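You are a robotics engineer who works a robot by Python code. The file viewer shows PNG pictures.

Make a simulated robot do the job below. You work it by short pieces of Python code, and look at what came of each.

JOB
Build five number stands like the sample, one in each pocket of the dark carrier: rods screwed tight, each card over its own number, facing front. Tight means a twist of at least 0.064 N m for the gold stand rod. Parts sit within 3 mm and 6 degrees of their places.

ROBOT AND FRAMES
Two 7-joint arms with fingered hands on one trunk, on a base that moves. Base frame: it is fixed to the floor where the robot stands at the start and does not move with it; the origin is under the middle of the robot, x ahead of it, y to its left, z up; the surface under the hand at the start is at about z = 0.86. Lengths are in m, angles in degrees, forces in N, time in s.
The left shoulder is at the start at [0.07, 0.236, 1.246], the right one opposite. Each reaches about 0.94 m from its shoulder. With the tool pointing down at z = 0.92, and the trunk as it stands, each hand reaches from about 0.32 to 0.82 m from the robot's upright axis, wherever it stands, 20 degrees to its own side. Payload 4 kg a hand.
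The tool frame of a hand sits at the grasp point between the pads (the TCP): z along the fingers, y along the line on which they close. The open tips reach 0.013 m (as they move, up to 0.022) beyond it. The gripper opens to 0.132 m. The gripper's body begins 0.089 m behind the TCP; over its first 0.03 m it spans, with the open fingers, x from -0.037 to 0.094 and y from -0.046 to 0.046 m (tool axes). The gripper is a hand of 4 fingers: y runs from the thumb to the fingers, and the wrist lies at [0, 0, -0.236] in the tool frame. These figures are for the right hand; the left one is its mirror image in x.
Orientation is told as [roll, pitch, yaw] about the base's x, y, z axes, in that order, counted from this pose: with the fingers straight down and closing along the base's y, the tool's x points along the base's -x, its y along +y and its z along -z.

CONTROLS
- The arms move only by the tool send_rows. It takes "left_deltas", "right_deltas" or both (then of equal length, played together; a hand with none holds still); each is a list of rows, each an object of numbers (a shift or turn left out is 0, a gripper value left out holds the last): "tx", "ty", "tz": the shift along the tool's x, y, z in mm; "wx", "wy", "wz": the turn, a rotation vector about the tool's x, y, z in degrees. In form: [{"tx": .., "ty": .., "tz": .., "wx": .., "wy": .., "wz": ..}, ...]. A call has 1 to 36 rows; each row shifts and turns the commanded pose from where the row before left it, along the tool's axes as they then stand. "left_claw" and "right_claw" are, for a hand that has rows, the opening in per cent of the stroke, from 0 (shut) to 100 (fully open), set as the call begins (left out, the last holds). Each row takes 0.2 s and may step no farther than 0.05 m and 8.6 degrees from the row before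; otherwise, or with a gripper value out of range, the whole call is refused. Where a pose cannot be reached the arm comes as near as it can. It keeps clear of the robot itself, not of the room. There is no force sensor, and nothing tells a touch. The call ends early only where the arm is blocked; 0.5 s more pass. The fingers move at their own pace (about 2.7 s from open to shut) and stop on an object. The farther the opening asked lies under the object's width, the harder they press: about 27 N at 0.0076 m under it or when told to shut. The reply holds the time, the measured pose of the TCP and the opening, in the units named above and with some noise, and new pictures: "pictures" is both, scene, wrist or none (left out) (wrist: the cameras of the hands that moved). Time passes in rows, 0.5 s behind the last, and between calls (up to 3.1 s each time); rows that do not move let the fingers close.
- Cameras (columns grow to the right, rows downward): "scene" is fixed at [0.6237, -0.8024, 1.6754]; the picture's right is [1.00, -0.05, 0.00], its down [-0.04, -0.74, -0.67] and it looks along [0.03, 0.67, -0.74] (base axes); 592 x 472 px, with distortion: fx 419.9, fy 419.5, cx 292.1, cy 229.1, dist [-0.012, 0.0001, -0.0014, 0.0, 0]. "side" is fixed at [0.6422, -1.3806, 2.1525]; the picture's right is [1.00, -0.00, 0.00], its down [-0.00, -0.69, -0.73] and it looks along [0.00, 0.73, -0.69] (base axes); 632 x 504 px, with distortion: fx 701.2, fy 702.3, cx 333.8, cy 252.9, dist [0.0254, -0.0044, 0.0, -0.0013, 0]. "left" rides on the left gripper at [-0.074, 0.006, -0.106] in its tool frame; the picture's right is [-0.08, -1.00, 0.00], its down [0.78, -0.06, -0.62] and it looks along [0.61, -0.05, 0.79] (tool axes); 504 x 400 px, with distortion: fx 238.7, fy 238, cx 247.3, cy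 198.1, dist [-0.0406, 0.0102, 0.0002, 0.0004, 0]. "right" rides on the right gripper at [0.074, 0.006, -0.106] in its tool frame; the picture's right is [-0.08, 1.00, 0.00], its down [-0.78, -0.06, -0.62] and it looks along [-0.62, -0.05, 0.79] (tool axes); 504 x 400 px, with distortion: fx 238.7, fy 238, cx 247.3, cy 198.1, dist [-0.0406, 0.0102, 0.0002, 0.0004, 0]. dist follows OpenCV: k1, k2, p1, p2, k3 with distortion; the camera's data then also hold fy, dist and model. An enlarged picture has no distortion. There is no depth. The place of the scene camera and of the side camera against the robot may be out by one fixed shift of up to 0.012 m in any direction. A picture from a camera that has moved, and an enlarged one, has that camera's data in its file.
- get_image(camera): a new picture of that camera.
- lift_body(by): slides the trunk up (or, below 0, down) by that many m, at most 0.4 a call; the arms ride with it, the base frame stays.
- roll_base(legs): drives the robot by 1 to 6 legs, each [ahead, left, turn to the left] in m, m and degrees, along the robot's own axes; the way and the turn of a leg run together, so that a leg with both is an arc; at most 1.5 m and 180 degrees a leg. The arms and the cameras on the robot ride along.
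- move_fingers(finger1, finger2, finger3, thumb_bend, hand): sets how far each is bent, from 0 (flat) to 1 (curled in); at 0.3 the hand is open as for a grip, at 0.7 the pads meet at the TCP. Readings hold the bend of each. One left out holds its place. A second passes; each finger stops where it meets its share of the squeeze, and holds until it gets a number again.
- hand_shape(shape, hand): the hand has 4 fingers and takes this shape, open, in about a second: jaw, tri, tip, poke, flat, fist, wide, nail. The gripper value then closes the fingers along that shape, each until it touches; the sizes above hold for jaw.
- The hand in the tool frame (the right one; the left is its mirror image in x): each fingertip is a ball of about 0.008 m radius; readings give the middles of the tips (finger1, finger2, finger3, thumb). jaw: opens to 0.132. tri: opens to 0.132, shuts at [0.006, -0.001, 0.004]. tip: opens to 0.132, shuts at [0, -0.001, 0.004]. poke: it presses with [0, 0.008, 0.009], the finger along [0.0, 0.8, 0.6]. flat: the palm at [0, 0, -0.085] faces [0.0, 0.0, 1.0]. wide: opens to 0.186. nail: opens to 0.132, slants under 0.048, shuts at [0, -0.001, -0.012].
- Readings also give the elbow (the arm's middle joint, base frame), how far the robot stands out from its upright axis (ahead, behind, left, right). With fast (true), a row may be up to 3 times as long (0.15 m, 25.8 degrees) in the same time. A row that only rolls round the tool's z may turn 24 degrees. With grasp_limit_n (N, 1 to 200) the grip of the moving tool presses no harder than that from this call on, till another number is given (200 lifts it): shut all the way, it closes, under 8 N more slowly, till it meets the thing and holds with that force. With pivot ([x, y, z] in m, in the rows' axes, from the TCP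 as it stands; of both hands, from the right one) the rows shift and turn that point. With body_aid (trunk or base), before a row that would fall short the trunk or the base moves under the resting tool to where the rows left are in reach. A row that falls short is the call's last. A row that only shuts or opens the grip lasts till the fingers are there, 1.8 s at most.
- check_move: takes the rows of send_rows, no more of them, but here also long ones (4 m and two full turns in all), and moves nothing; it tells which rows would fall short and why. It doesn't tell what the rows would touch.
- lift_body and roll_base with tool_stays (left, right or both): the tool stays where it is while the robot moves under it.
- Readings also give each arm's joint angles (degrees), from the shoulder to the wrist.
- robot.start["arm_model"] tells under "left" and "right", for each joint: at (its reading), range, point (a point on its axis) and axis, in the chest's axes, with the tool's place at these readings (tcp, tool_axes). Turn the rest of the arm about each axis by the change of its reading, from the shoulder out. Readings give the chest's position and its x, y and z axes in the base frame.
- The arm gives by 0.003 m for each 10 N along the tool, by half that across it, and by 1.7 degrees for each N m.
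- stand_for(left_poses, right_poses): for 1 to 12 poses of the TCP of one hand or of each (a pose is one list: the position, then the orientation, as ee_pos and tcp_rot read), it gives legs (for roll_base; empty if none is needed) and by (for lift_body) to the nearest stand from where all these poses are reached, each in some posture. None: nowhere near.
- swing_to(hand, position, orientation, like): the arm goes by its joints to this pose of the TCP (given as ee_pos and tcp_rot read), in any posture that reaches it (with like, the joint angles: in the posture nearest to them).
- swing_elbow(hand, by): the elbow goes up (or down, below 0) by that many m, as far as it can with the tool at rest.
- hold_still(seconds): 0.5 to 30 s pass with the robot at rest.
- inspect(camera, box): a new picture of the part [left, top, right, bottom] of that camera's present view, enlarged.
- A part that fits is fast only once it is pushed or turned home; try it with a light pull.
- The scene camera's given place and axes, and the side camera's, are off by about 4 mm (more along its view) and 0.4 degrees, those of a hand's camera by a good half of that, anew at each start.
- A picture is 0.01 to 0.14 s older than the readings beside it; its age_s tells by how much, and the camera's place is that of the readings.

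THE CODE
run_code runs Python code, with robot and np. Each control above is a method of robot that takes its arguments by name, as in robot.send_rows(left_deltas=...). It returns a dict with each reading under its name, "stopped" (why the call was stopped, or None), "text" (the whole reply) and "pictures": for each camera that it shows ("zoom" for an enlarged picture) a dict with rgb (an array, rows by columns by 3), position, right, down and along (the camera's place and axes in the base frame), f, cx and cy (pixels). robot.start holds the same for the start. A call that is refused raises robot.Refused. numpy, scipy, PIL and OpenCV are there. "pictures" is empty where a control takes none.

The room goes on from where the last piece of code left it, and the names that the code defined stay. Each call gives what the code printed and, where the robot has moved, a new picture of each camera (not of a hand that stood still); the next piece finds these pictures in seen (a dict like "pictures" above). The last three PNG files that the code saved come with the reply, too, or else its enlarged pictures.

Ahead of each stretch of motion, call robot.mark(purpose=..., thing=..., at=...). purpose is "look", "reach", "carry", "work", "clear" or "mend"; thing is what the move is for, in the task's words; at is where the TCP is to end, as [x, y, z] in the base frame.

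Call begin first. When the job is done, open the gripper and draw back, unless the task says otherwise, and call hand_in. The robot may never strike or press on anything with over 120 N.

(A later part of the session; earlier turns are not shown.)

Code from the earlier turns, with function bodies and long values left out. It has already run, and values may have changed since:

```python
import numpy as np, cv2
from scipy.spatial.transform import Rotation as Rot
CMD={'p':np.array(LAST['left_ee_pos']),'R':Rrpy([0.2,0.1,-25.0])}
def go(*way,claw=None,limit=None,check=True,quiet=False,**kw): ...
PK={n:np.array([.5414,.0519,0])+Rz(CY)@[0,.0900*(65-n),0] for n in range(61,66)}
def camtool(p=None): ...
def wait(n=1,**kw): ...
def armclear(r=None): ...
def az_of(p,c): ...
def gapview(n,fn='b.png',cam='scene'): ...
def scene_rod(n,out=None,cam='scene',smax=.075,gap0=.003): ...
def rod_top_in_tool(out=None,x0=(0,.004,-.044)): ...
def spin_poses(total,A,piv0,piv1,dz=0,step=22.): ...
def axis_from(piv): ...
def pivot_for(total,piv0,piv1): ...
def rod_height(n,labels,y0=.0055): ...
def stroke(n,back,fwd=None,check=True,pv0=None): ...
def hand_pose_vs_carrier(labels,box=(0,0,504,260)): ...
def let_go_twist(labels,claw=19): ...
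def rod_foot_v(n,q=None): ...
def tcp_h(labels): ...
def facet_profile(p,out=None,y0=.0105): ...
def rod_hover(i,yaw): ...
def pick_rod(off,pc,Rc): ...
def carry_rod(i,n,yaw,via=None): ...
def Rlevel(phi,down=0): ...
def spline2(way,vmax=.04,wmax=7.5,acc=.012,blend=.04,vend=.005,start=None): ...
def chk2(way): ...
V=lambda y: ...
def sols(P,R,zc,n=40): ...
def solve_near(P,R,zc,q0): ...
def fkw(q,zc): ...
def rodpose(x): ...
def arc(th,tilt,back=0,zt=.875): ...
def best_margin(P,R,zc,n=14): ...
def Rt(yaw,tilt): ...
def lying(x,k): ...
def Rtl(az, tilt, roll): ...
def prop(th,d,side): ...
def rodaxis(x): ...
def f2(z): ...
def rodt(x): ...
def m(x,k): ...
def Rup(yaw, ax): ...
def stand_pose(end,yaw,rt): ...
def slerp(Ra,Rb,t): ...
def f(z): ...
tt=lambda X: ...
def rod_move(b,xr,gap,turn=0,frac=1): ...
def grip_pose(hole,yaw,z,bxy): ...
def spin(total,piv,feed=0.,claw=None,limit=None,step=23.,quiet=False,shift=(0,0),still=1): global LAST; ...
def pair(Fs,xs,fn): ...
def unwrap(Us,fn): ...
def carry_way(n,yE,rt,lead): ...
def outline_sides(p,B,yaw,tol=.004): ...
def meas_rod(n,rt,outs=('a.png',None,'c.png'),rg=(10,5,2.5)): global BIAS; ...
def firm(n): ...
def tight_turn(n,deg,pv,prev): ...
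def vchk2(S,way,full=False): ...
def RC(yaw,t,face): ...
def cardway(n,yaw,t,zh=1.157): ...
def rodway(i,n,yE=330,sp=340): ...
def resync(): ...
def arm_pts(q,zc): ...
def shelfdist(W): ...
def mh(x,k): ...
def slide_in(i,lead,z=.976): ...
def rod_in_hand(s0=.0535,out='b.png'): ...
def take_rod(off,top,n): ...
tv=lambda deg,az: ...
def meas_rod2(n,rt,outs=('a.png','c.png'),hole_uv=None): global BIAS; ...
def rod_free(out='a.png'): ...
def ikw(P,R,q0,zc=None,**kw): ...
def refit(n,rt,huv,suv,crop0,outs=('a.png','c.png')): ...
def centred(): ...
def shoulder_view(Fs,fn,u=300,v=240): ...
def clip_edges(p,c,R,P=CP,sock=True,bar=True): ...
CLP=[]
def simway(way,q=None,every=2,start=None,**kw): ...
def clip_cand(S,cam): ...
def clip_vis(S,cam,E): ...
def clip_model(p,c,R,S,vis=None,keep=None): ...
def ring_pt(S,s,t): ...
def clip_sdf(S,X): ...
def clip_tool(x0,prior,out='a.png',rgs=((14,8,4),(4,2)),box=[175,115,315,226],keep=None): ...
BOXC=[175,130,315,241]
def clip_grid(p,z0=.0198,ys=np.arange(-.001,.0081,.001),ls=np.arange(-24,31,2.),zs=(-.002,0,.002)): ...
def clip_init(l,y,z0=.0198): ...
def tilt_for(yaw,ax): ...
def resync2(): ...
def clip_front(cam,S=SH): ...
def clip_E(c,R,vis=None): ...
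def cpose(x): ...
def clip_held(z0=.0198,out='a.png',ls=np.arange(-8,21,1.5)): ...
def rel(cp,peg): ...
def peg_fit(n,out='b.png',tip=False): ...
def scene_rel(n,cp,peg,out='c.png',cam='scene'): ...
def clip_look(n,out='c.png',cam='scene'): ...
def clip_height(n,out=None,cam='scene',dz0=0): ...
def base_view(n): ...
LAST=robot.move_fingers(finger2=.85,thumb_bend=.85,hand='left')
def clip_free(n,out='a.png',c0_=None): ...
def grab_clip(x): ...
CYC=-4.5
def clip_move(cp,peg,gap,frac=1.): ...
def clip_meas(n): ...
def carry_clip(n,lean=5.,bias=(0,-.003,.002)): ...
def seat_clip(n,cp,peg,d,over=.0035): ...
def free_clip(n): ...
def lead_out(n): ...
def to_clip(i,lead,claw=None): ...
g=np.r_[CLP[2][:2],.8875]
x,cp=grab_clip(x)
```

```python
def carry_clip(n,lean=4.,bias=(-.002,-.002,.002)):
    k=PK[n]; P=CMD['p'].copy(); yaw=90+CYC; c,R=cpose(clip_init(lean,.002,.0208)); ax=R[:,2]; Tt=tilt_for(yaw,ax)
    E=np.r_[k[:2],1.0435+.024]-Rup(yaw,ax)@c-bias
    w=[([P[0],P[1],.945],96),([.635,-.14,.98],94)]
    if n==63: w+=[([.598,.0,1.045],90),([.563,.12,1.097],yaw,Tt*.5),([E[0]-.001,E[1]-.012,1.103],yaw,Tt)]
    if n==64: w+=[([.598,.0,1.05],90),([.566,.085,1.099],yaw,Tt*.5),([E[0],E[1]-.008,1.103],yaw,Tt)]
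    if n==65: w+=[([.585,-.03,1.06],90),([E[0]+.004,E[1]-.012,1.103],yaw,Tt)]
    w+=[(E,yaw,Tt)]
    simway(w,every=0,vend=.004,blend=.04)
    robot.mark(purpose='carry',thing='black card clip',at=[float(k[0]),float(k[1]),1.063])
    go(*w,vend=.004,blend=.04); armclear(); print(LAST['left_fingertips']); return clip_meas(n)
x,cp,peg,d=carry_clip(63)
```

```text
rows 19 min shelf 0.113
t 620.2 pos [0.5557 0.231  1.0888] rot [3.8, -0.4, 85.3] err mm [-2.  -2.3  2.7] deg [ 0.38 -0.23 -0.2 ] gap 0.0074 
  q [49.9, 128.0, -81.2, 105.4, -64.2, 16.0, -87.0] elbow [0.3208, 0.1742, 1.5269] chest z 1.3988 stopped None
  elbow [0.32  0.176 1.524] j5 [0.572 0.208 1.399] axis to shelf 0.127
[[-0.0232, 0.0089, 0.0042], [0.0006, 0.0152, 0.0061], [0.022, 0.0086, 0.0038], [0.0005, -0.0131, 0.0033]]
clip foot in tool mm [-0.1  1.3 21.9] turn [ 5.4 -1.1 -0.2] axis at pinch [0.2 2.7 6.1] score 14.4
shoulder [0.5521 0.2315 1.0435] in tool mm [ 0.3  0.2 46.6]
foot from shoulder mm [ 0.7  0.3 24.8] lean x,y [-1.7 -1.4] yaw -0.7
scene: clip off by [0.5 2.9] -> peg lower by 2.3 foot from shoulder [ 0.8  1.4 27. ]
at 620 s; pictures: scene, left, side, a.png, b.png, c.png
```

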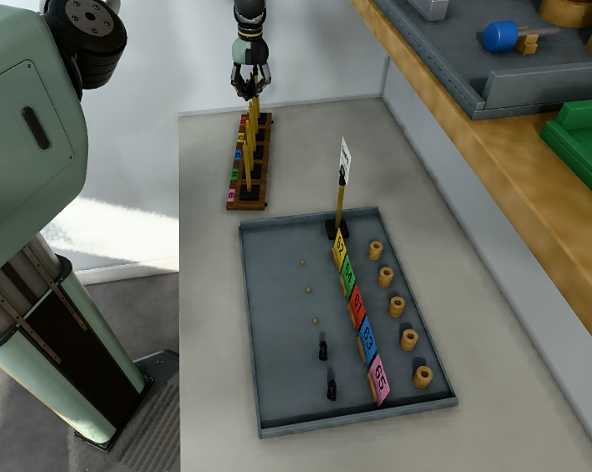

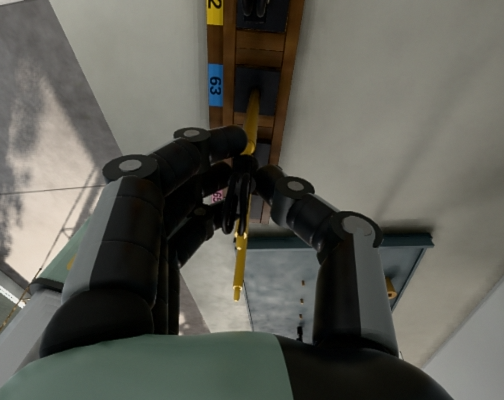

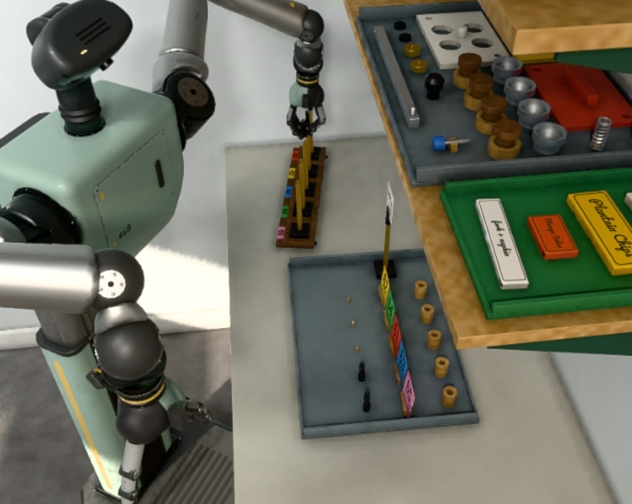

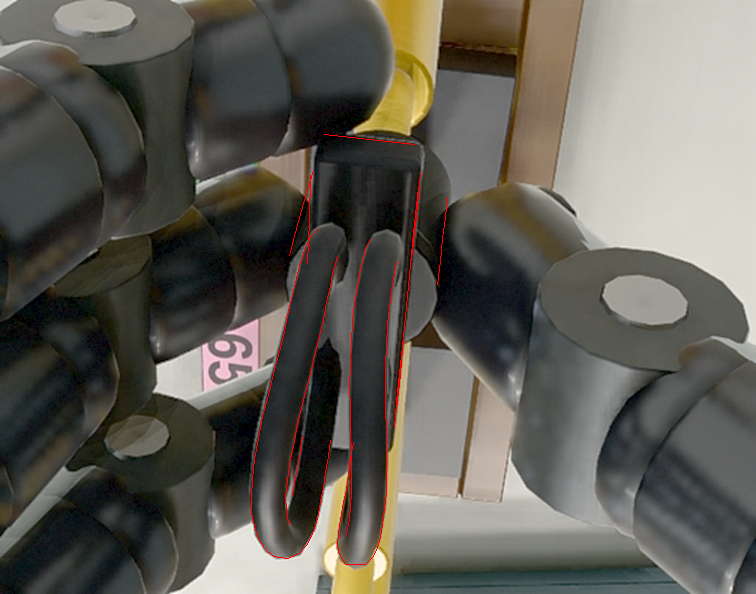

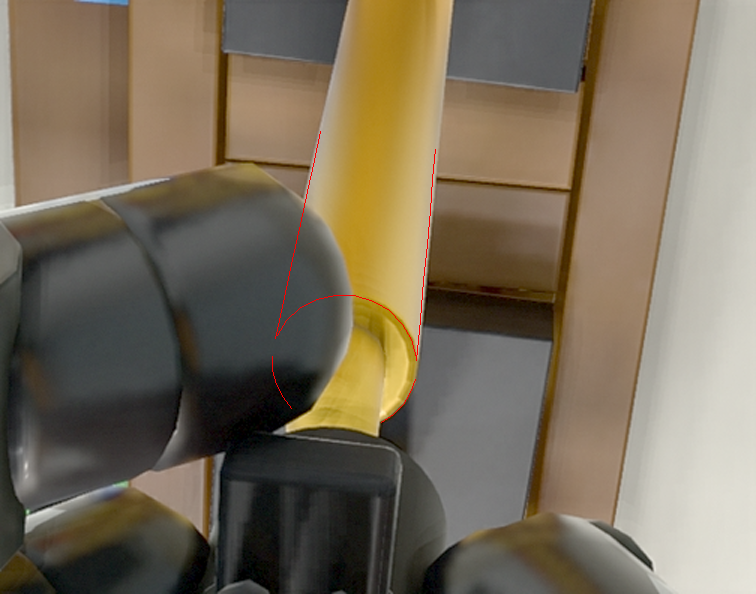

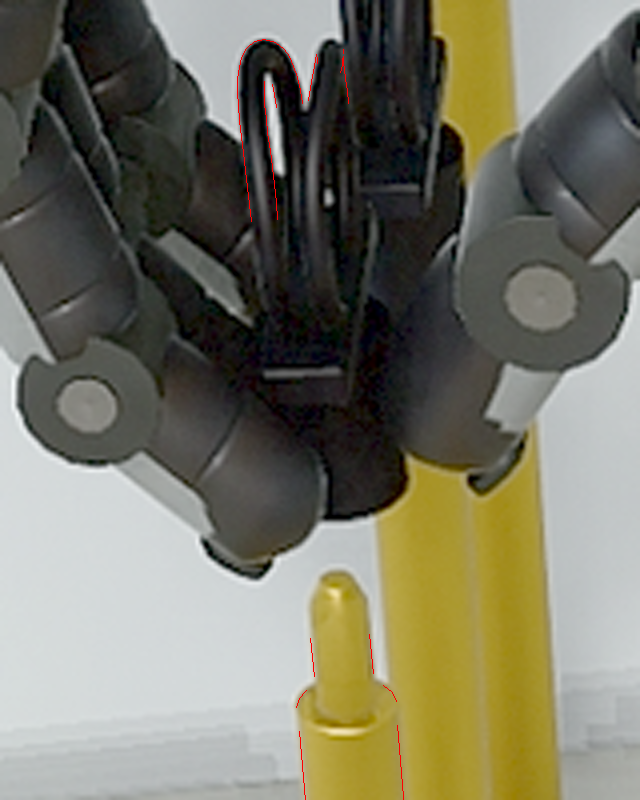

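```python
x[4]*=.4; cp=cpose(x); d=np.array([.0011,.0009,.0266])
h=seat_clip(63,cp,peg,d); x,cp=clip_held(z0=.0195)
```

```text
t 622.3 pos [0.5553 0.2294 1.056 ] rot [5.6, 0.4, 85.3] err mm [-1.9 -2.9  1.2] deg [ 0.54 -0.02 -0.14] gap 0.0082 
  q [50.4, 123.9, -85.1, 102.9, -62.5, 14.8, -86.8] elbow [0.3374, 0.1762, 1.5106] chest z 1.399 stopped None
[[-0.0237, 0.0101, 0.0051], [0.0006, 0.0152, 0.0061], [0.0232, 0.009, 0.0041], [0.0005, -0.0131, 0.0033]]
clip 63 rod x [0.9] ring top dx 0.1 dz -1.98
clip foot in tool mm [-0.2  1.5 18.1] turn [ 5.3 -0.6 -0.1] axis at pinch [-0.1  2.6  6.1] score 14.6
at 622 s; pictures: scene, left, side, c.png, a.png
```

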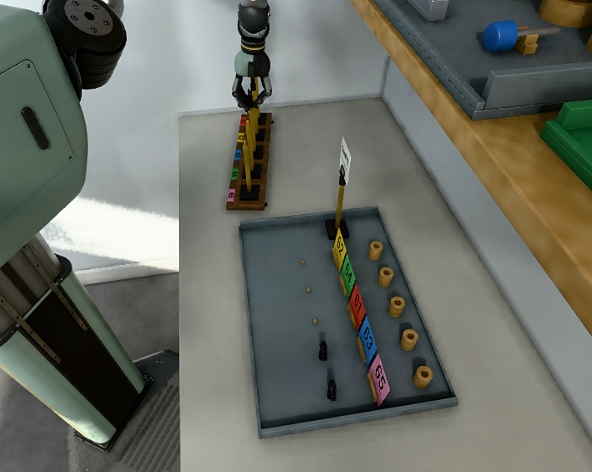

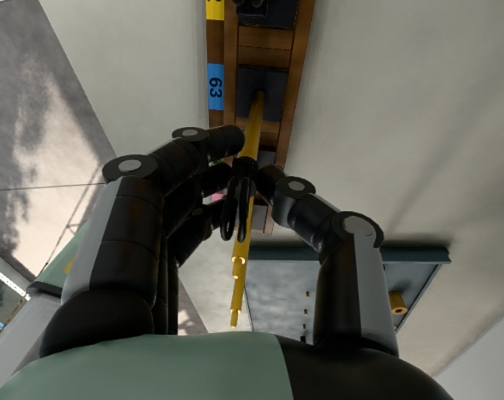

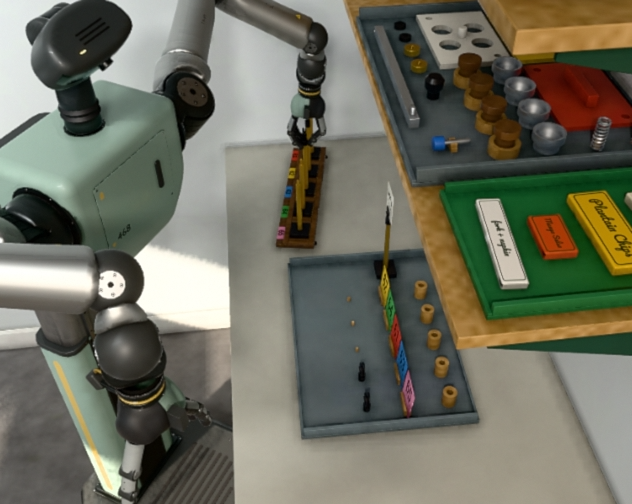

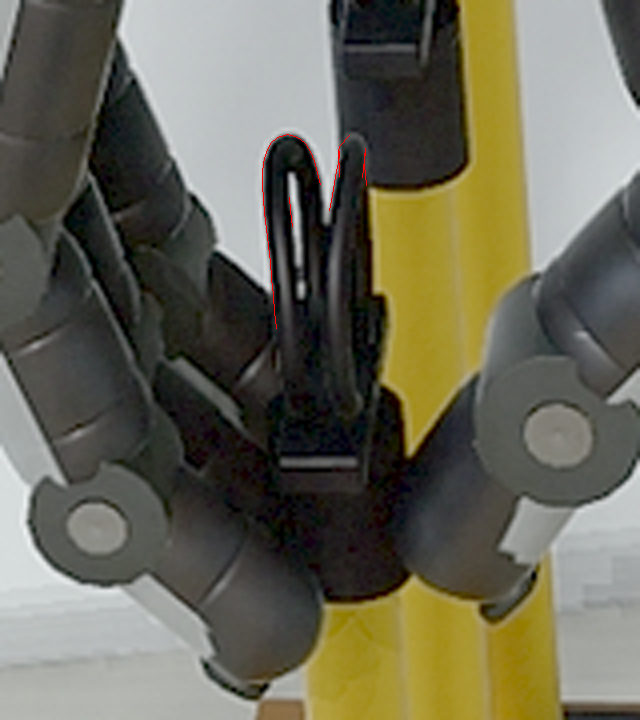

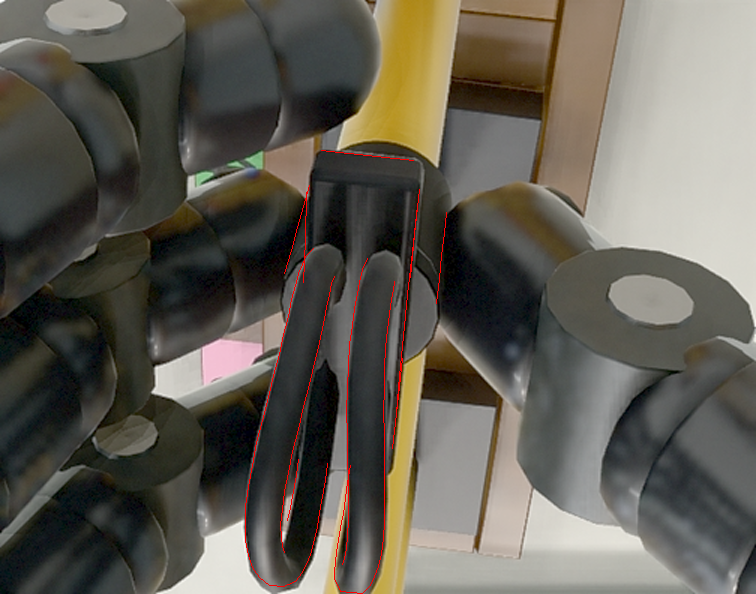

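```python
x,cp=free_clip(63)
assert abs(x[5])<3
x,cp=to_clip(4,lead_out(63))
assert abs(x[0])<.007 and abs(x[1])<.009 and abs(x[5])<3
x,cp=grab_clip(x)
```

```text
clip 63 rod x [-0.5] ring top dx 1.2 dz -1.56
clip foot in tool mm [-1.9  2.  14.9] turn [ 5.6 -0.5 -0.3]
  world yaw -4.2 foot [0.5519 0.231  1.0405]
rows 21 min shelf 0.133
t 629.2 pos [ 0.6977 -0.4249  0.8868] rot [-0.1, -0.4, 95.7] err mm [-1.9  0.2 -0.7] deg [ 0.41 -0.06 -0.3 ] gap 0.0422 
  q [76.9, 26.3, -107.0, 84.4, -66.4, -9.8, -1.3] elbow [0.6646, -0.1701, 1.3221] chest z 1.401 stopped None
  elbow [ 0.665 -0.171  1.319] j5 [ 0.709 -0.424  1.202] axis to shelf 0.186
clip foot in tool mm [ 2.3  1.8 22.2] turn [ 0.   0.6 -0.2]
[[-0.0222, 0.0093, 0.0034], [0.0007, 0.0169, 0.0063], [0.0226, 0.0083, 0.0032], [-0.0007, -0.0112, 0.0012]] 0.02859335587160066
clip foot in tool mm [-0.2  3.1 19.9] turn [ 5.6 -1.4  1. ] axis at pinch [0.1 4.5 6.1] score 14.2
at 632 s; pictures: scene, left, side, c.png, b.png, a.png
```

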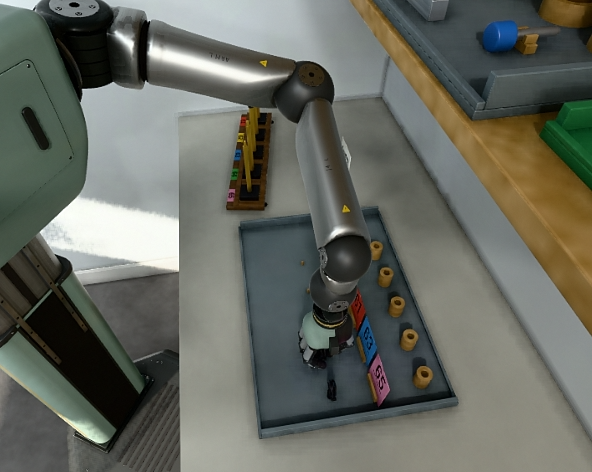

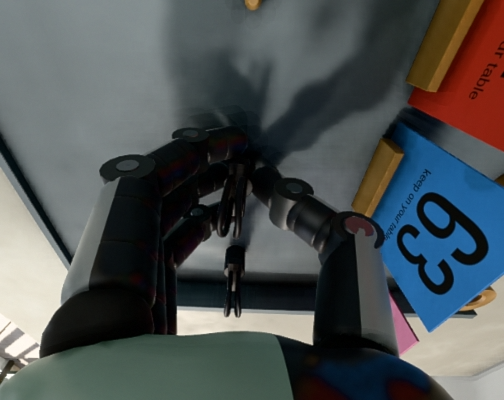

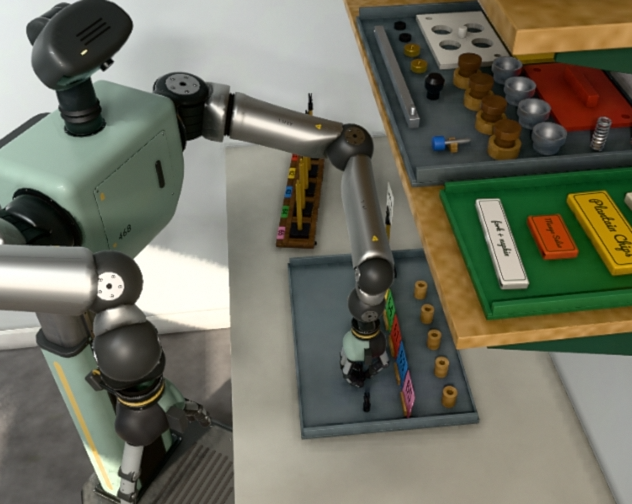

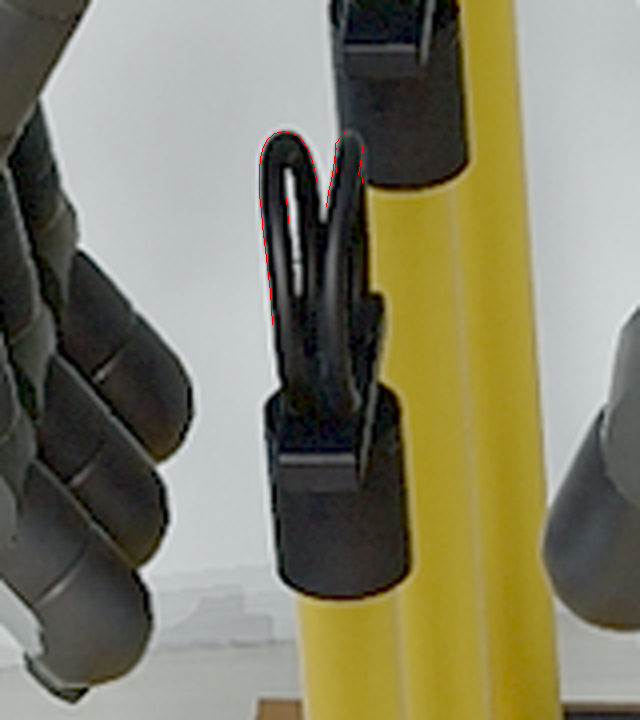

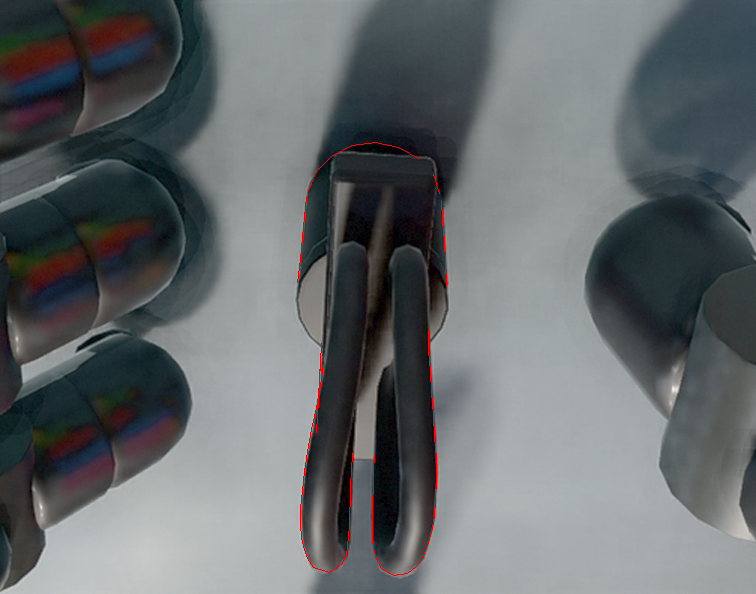

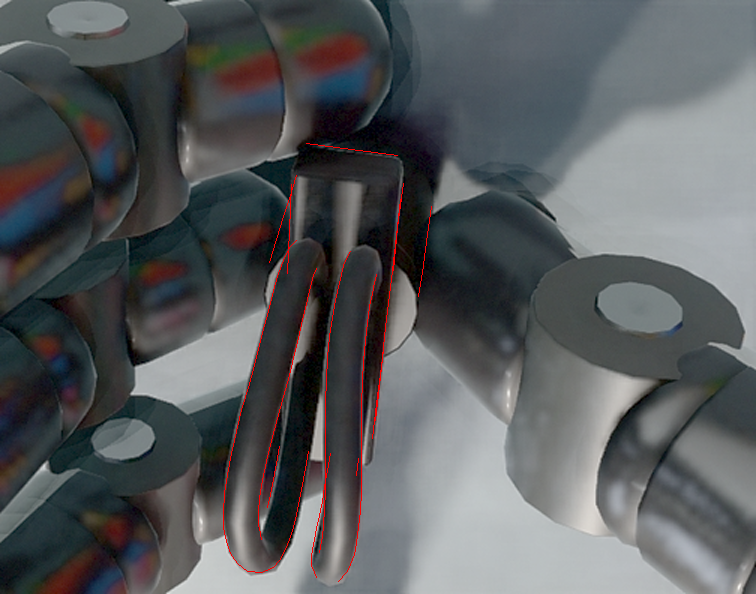

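```python
x,cp,peg,d=carry_clip(64,lean=4.5)
```

```text
rows 19 min shelf 0.122
t 636.6 pos [0.55   0.141  1.0863] rot [4.6, -0.3, 85.4] err mm [-1.8 -2.5  0.2] deg [ 0.31  0.08 -0.1 ] gap 0.0084 
  q [53.1, 127.7, -77.6, 121.3, -68.0, 10.4, -72.0] elbow [0.3171, 0.1778, 1.52] chest z 1.4008 stopped None
  elbow [0.315 0.18  1.519] j5 [0.566 0.128 1.401] axis to shelf 0.136
[[-0.023, 0.0072, 0.0033], [0.0002, 0.0157, 0.0059], [0.0233, 0.0075, 0.0038], [-0.0009, -0.0119, 0.0028]]
clip foot in tool mm [ 0.4  2.2 20.6] turn [ 4.2 -0.2  0.1] axis at pinch [0.5 3.3 6. ] score 13.5
shoulder [0.5471 0.1396 1.0435] in tool mm [-1.1 -0.2 43.8]
foot from shoulder mm [-0.7 -1.5 23.2] lean x,y [ 0.3 -0.6] yaw -0.8
scene: clip off by [0.5 1.7] -> peg lower by 1.3 foot from shoulder [-0.6 -0.9 24.5]
at 637 s; pictures: scene, left, side, a.png, b.png, c.png
```

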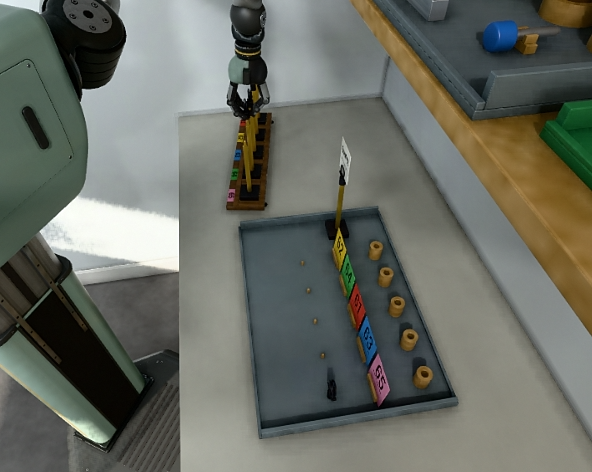

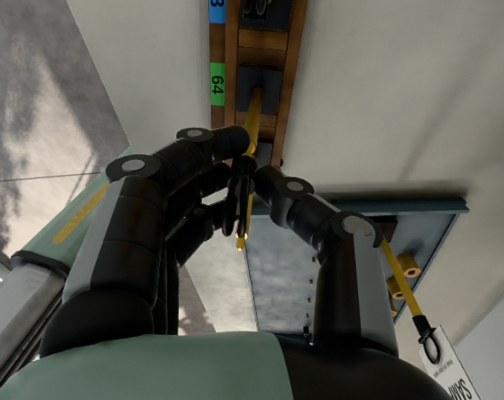

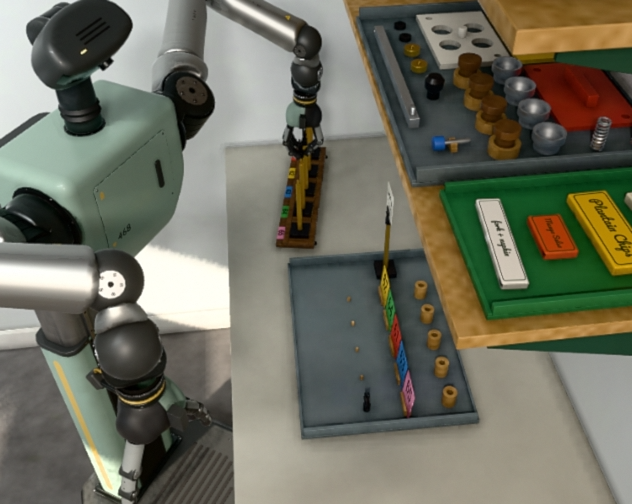

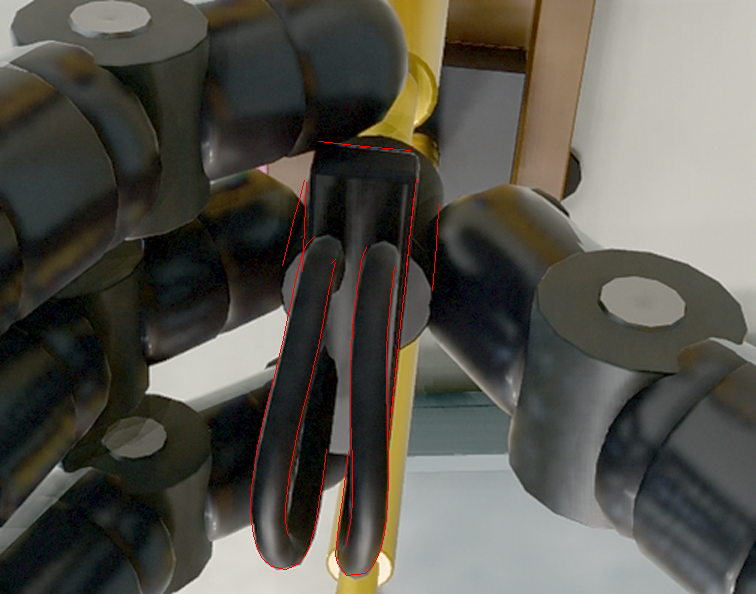

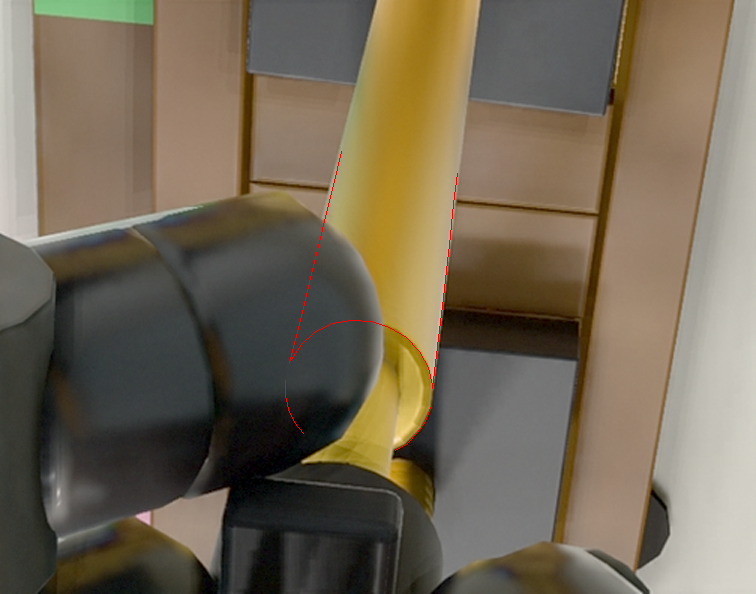

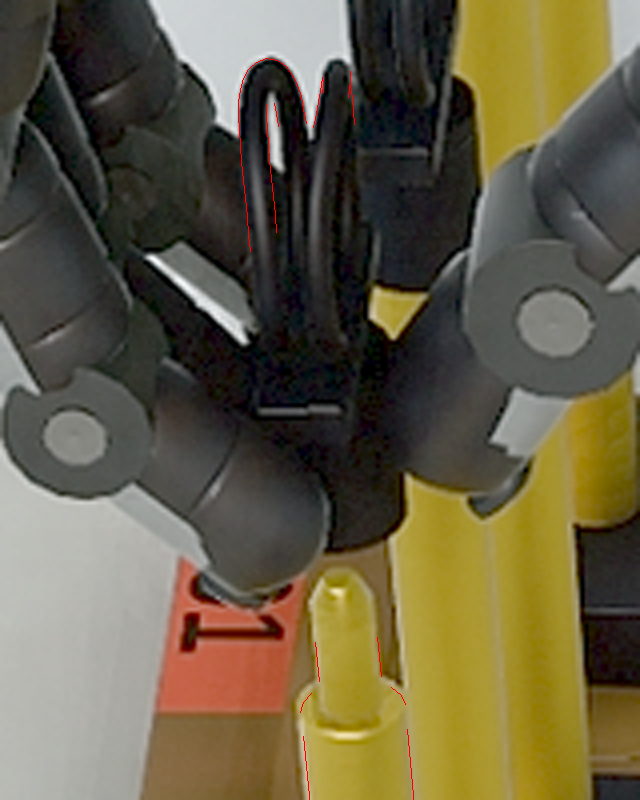

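```python
d=np.array([-.0003,-.0012,.0243])
h=seat_clip(64,cp,peg,d); x,cp=clip_held(z0=.019)
```

```text
t 638.5 pos [0.5502 0.1402 1.0597] rot [4.2, 0.2, 85.3] err mm [-1.8 -4.3  2.6] deg [ 0.35  0.04 -0.26] gap 0.0078 
  q [53.2, 125.6, -82.4, 119.8, -63.7, 8.0, -72.5] elbow [0.325, 0.1824, 1.5105] chest z 1.4009 stopped None
[[-0.0227, 0.0095, 0.0044], [-0.0001, 0.0151, 0.0059], [0.023, 0.0085, 0.0057], [0.0005, -0.012, 0.0035]]
clip 64 rod x [1.7] ring top dx 0.6 dz -1.56
clip foot in tool mm [ 0.7  1.4 19.5] turn [ 3.9 -0.2 -0.4] axis at pinch [0.7 2.3 6. ] score 13.5
at 638 s; pictures: scene, left, side, c.png, a.png
```

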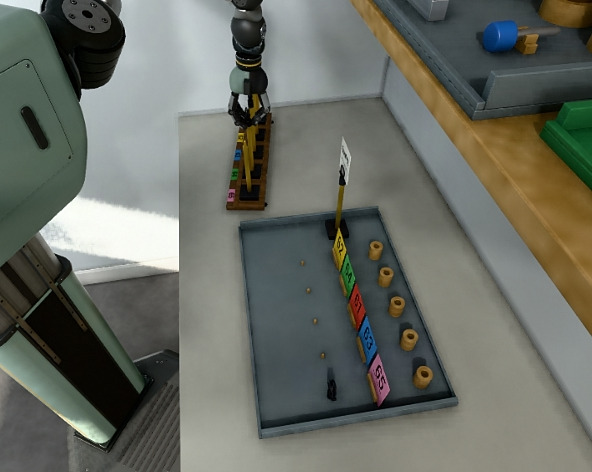

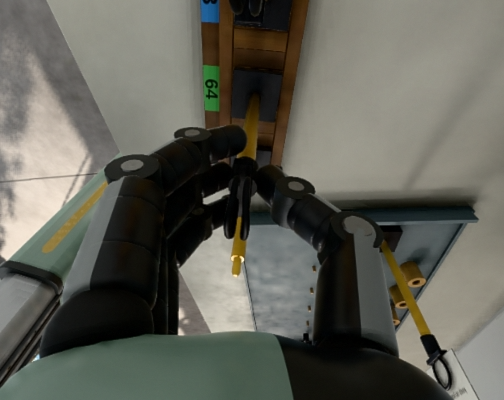

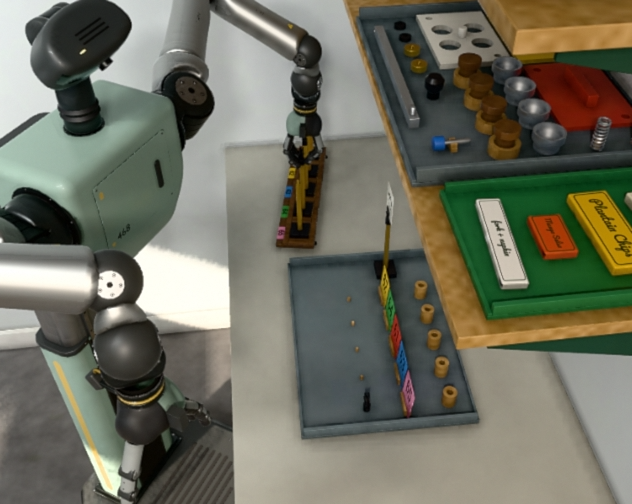

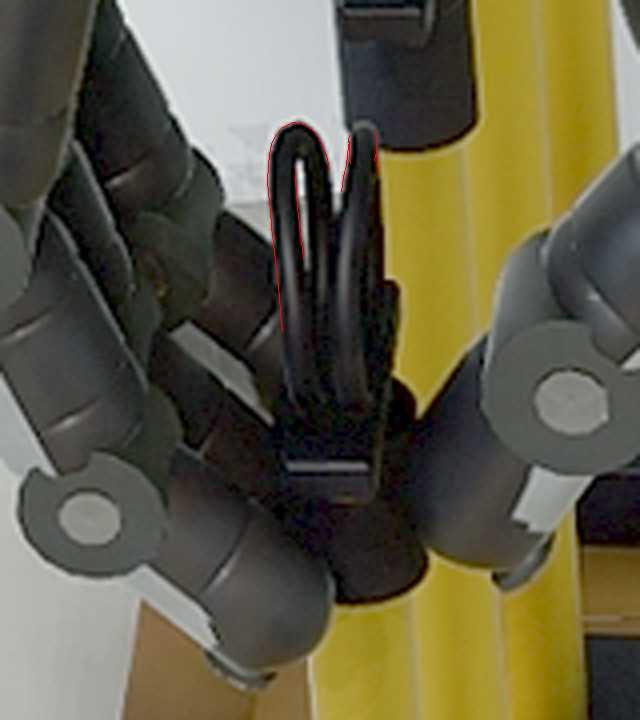

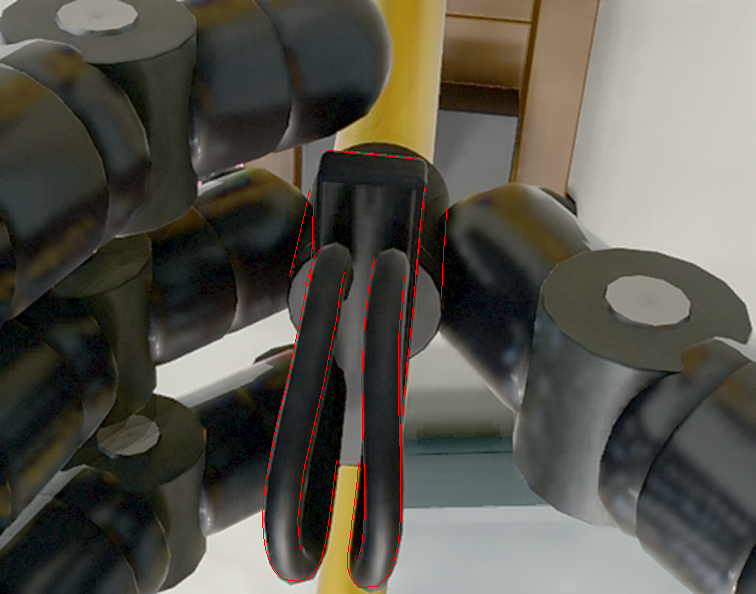

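```python
x,cp=free_clip(64)
assert abs(x[5])<3
P=CMD['p'].copy(); Tt=np.degrees(Rot.from_matrix(CMD['R']@V(CMD['yaw']).T).as_rotvec())
lead=[(P+[-.003,-.045,.034],CMD['yaw'],Tt*.8),([.55,-.005,1.092],88),([.605,-.09,1.045],93),([.655,-.22,.995],96)]
x,cp=to_clip(5,lead)
assert abs(x[0])<.007 and abs(x[1])<.009 and abs(x[5])<3
x,cp=grab_clip(x)
```

```text
clip 64 rod x [-0.2] ring top dx 1.1 dz -1.36
clip foot in tool mm [ 0.2  3.3 17.5] turn [ 4.3 -0.2 -0.9]
  world yaw -3.6 foot [0.5459 0.1395 1.0409]
rows 21 min shelf 0.143
t 646.0 pos [ 0.7073 -0.5079  0.8855] rot [-0.1, -0.6, 96.0] err mm [-0.4 -3.6 -2. ] deg [ 0.61 -0.04 -0.  ] gap 0.0434 
  q [77.6, 11.7, -108.4, 67.1, -66.6, -3.6, -2.1] elbow [0.6465, -0.2559, 1.3185] chest z 1.4003 stopped None
  elbow [ 0.648 -0.257  1.316] j5 [ 0.709 -0.507  1.201] axis to shelf 0.195
clip foot in tool mm [ 0.2  1.7 22.8] turn [3.  1.7 8.7]
Traceback (most recent call last):
  File "code265", line 7, in <module>
    assert abs(x[0])<.007 and abs(x[1])<.009 and abs(x[5])<3
           ^^^^^^^^^^^^^^^^^^^^^^^^^^^^^^^^^^^^^^^^^^^^^^^^^
AssertionError
at 646 s; pictures: scene, left, side, c.png, a.png, b.png
```

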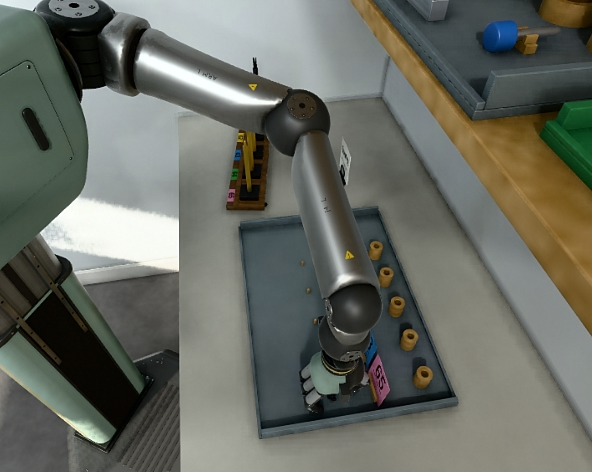

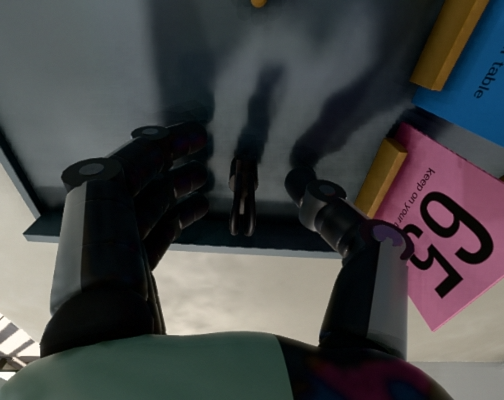

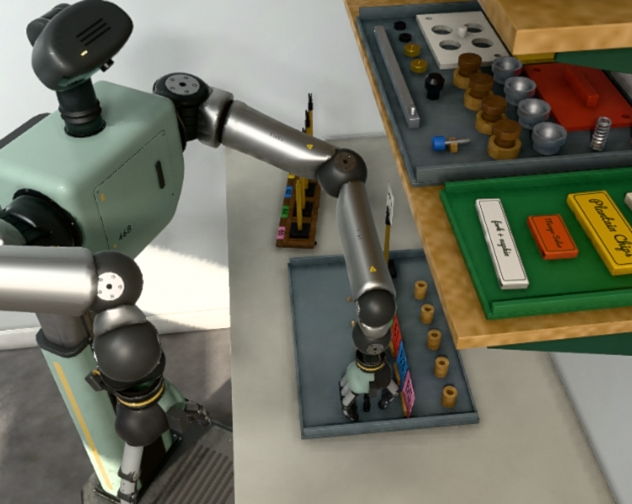

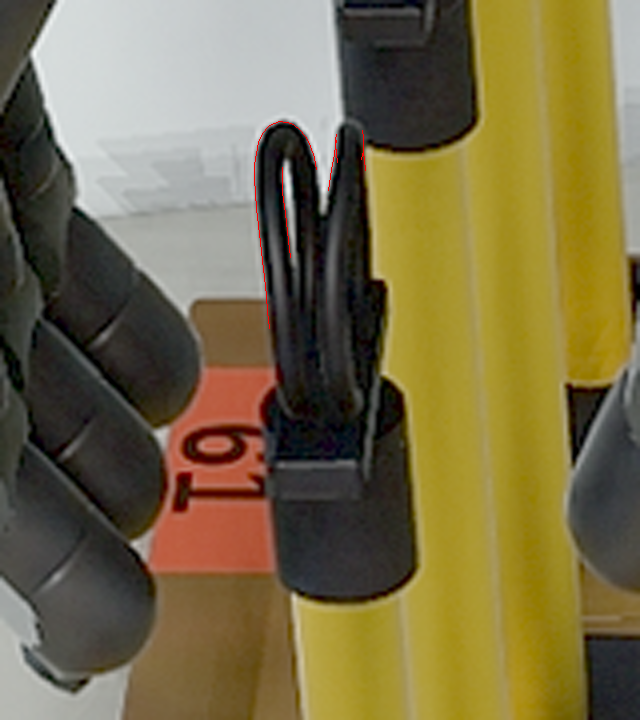

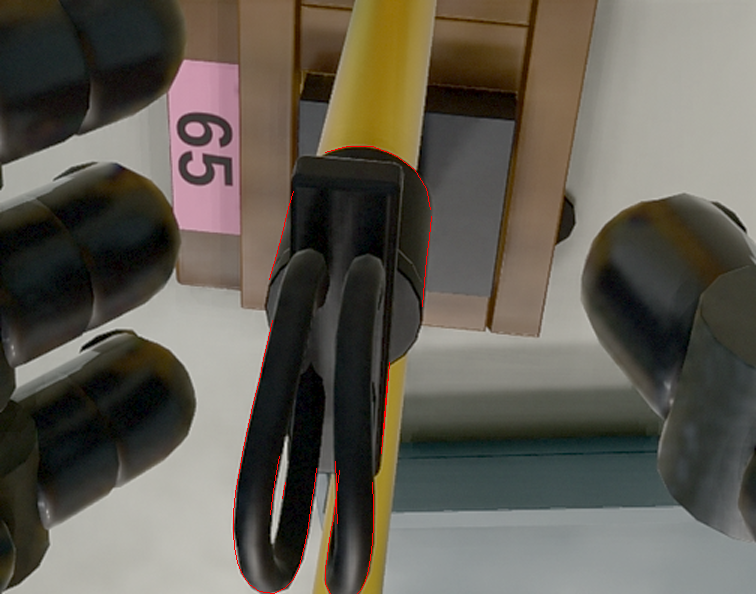

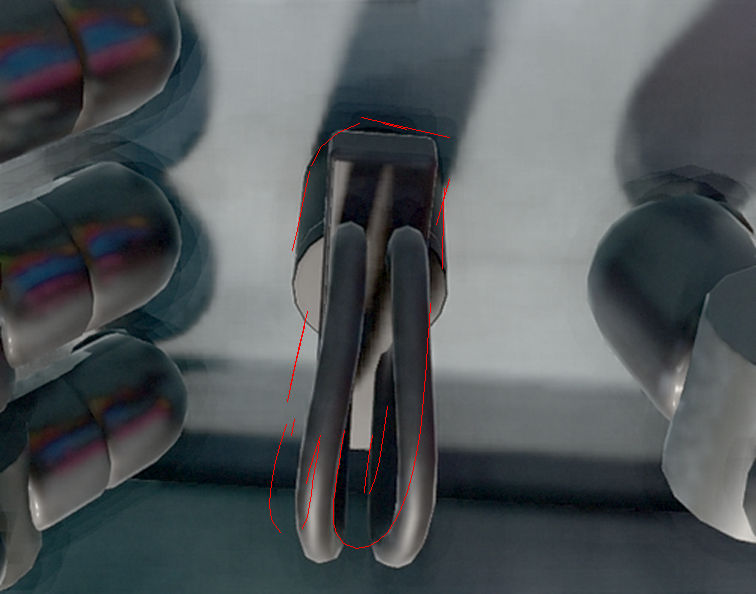

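```python
x,cp=grab_clip(np.array([-.0009,.002,.0207,0,0,0]))
```

```text
[[-0.0225, 0.0077, 0.0026], [-0.0003, 0.0168, 0.0058], [0.0228, 0.0079, 0.0028], [0.0003, -0.0103, 0.0007]] 0.027582240663151354
clip foot in tool mm [ 0.4  2.4 20.8] turn [7.2 0.4 0.8] axis at pinch [0.2 4.2 6.1] score 13.2
at 648 s; pictures: scene, left, side, a.png
```

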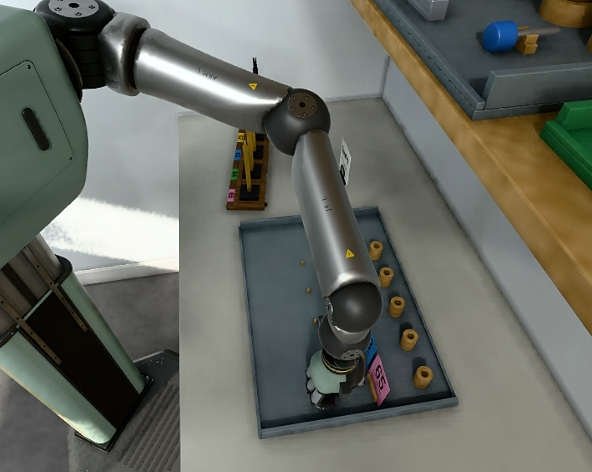

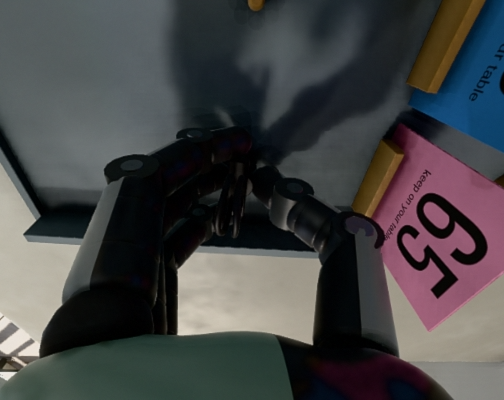

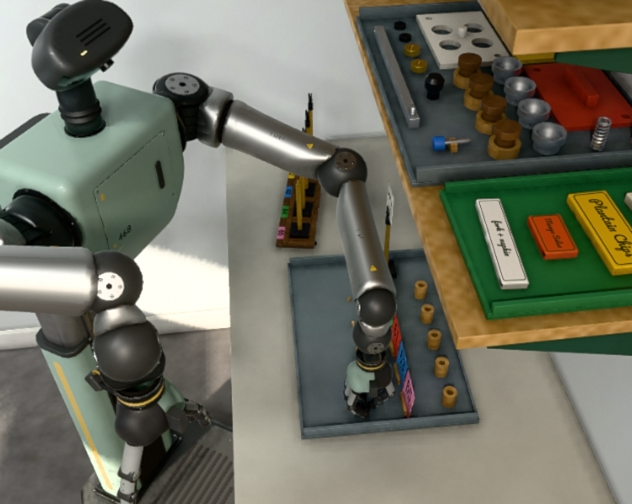

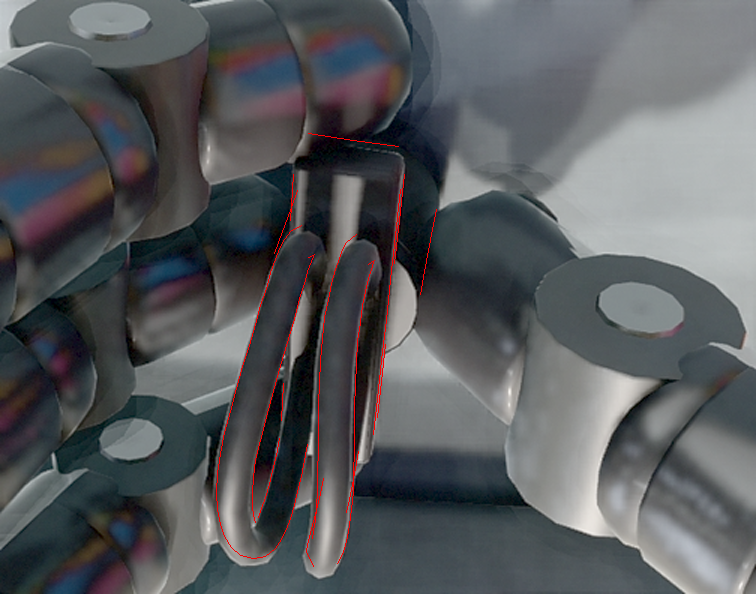

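```python
x,cp,peg,d=carry_clip(65,lean=4.5,bias=(-.002,-.003,.001))
```

```text
rows 19 min shelf 0.134
t 653.5 pos [0.5452 0.0524 1.0874] rot [4.6, -0.3, 85.3] err mm [-0.7 -2.3  0.3] deg [ 0.31  0.08 -0.2 ] gap 0.0099 
  q [58.5, 122.3, -73.9, 134.6, -74.7, 6.2, -54.7] elbow [0.3398, 0.1833, 1.4901] chest z 1.3999 stopped None
  elbow [0.336 0.187 1.49 ] j5 [0.562 0.044 1.401] axis to shelf 0.145
[[-0.0236, 0.006, 0.0026], [-0.0002, 0.0152, 0.0052], [0.0232, 0.0056, 0.0034], [0.0005, -0.0117, 0.0018]]
clip foot in tool mm [ 0.2  2.2 19.8] turn [5.8 0.1 0.6] axis at pinch [0.1 3.6 6.1] score 13.9
shoulder [0.5408 0.0467 1.0435] in tool mm [ 5.5  0.8 43.4]
foot from shoulder mm [ 0.8  5.3 23.7] lean x,y [-1.2 -0.2] yaw -1.0
scene: clip off by [ 0.3 -1.2] -> peg lower by -0.9 foot from shoulder [ 0.8  4.8 22.8]
at 654 s; pictures: scene, left, side, a.png, b.png, c.png
```

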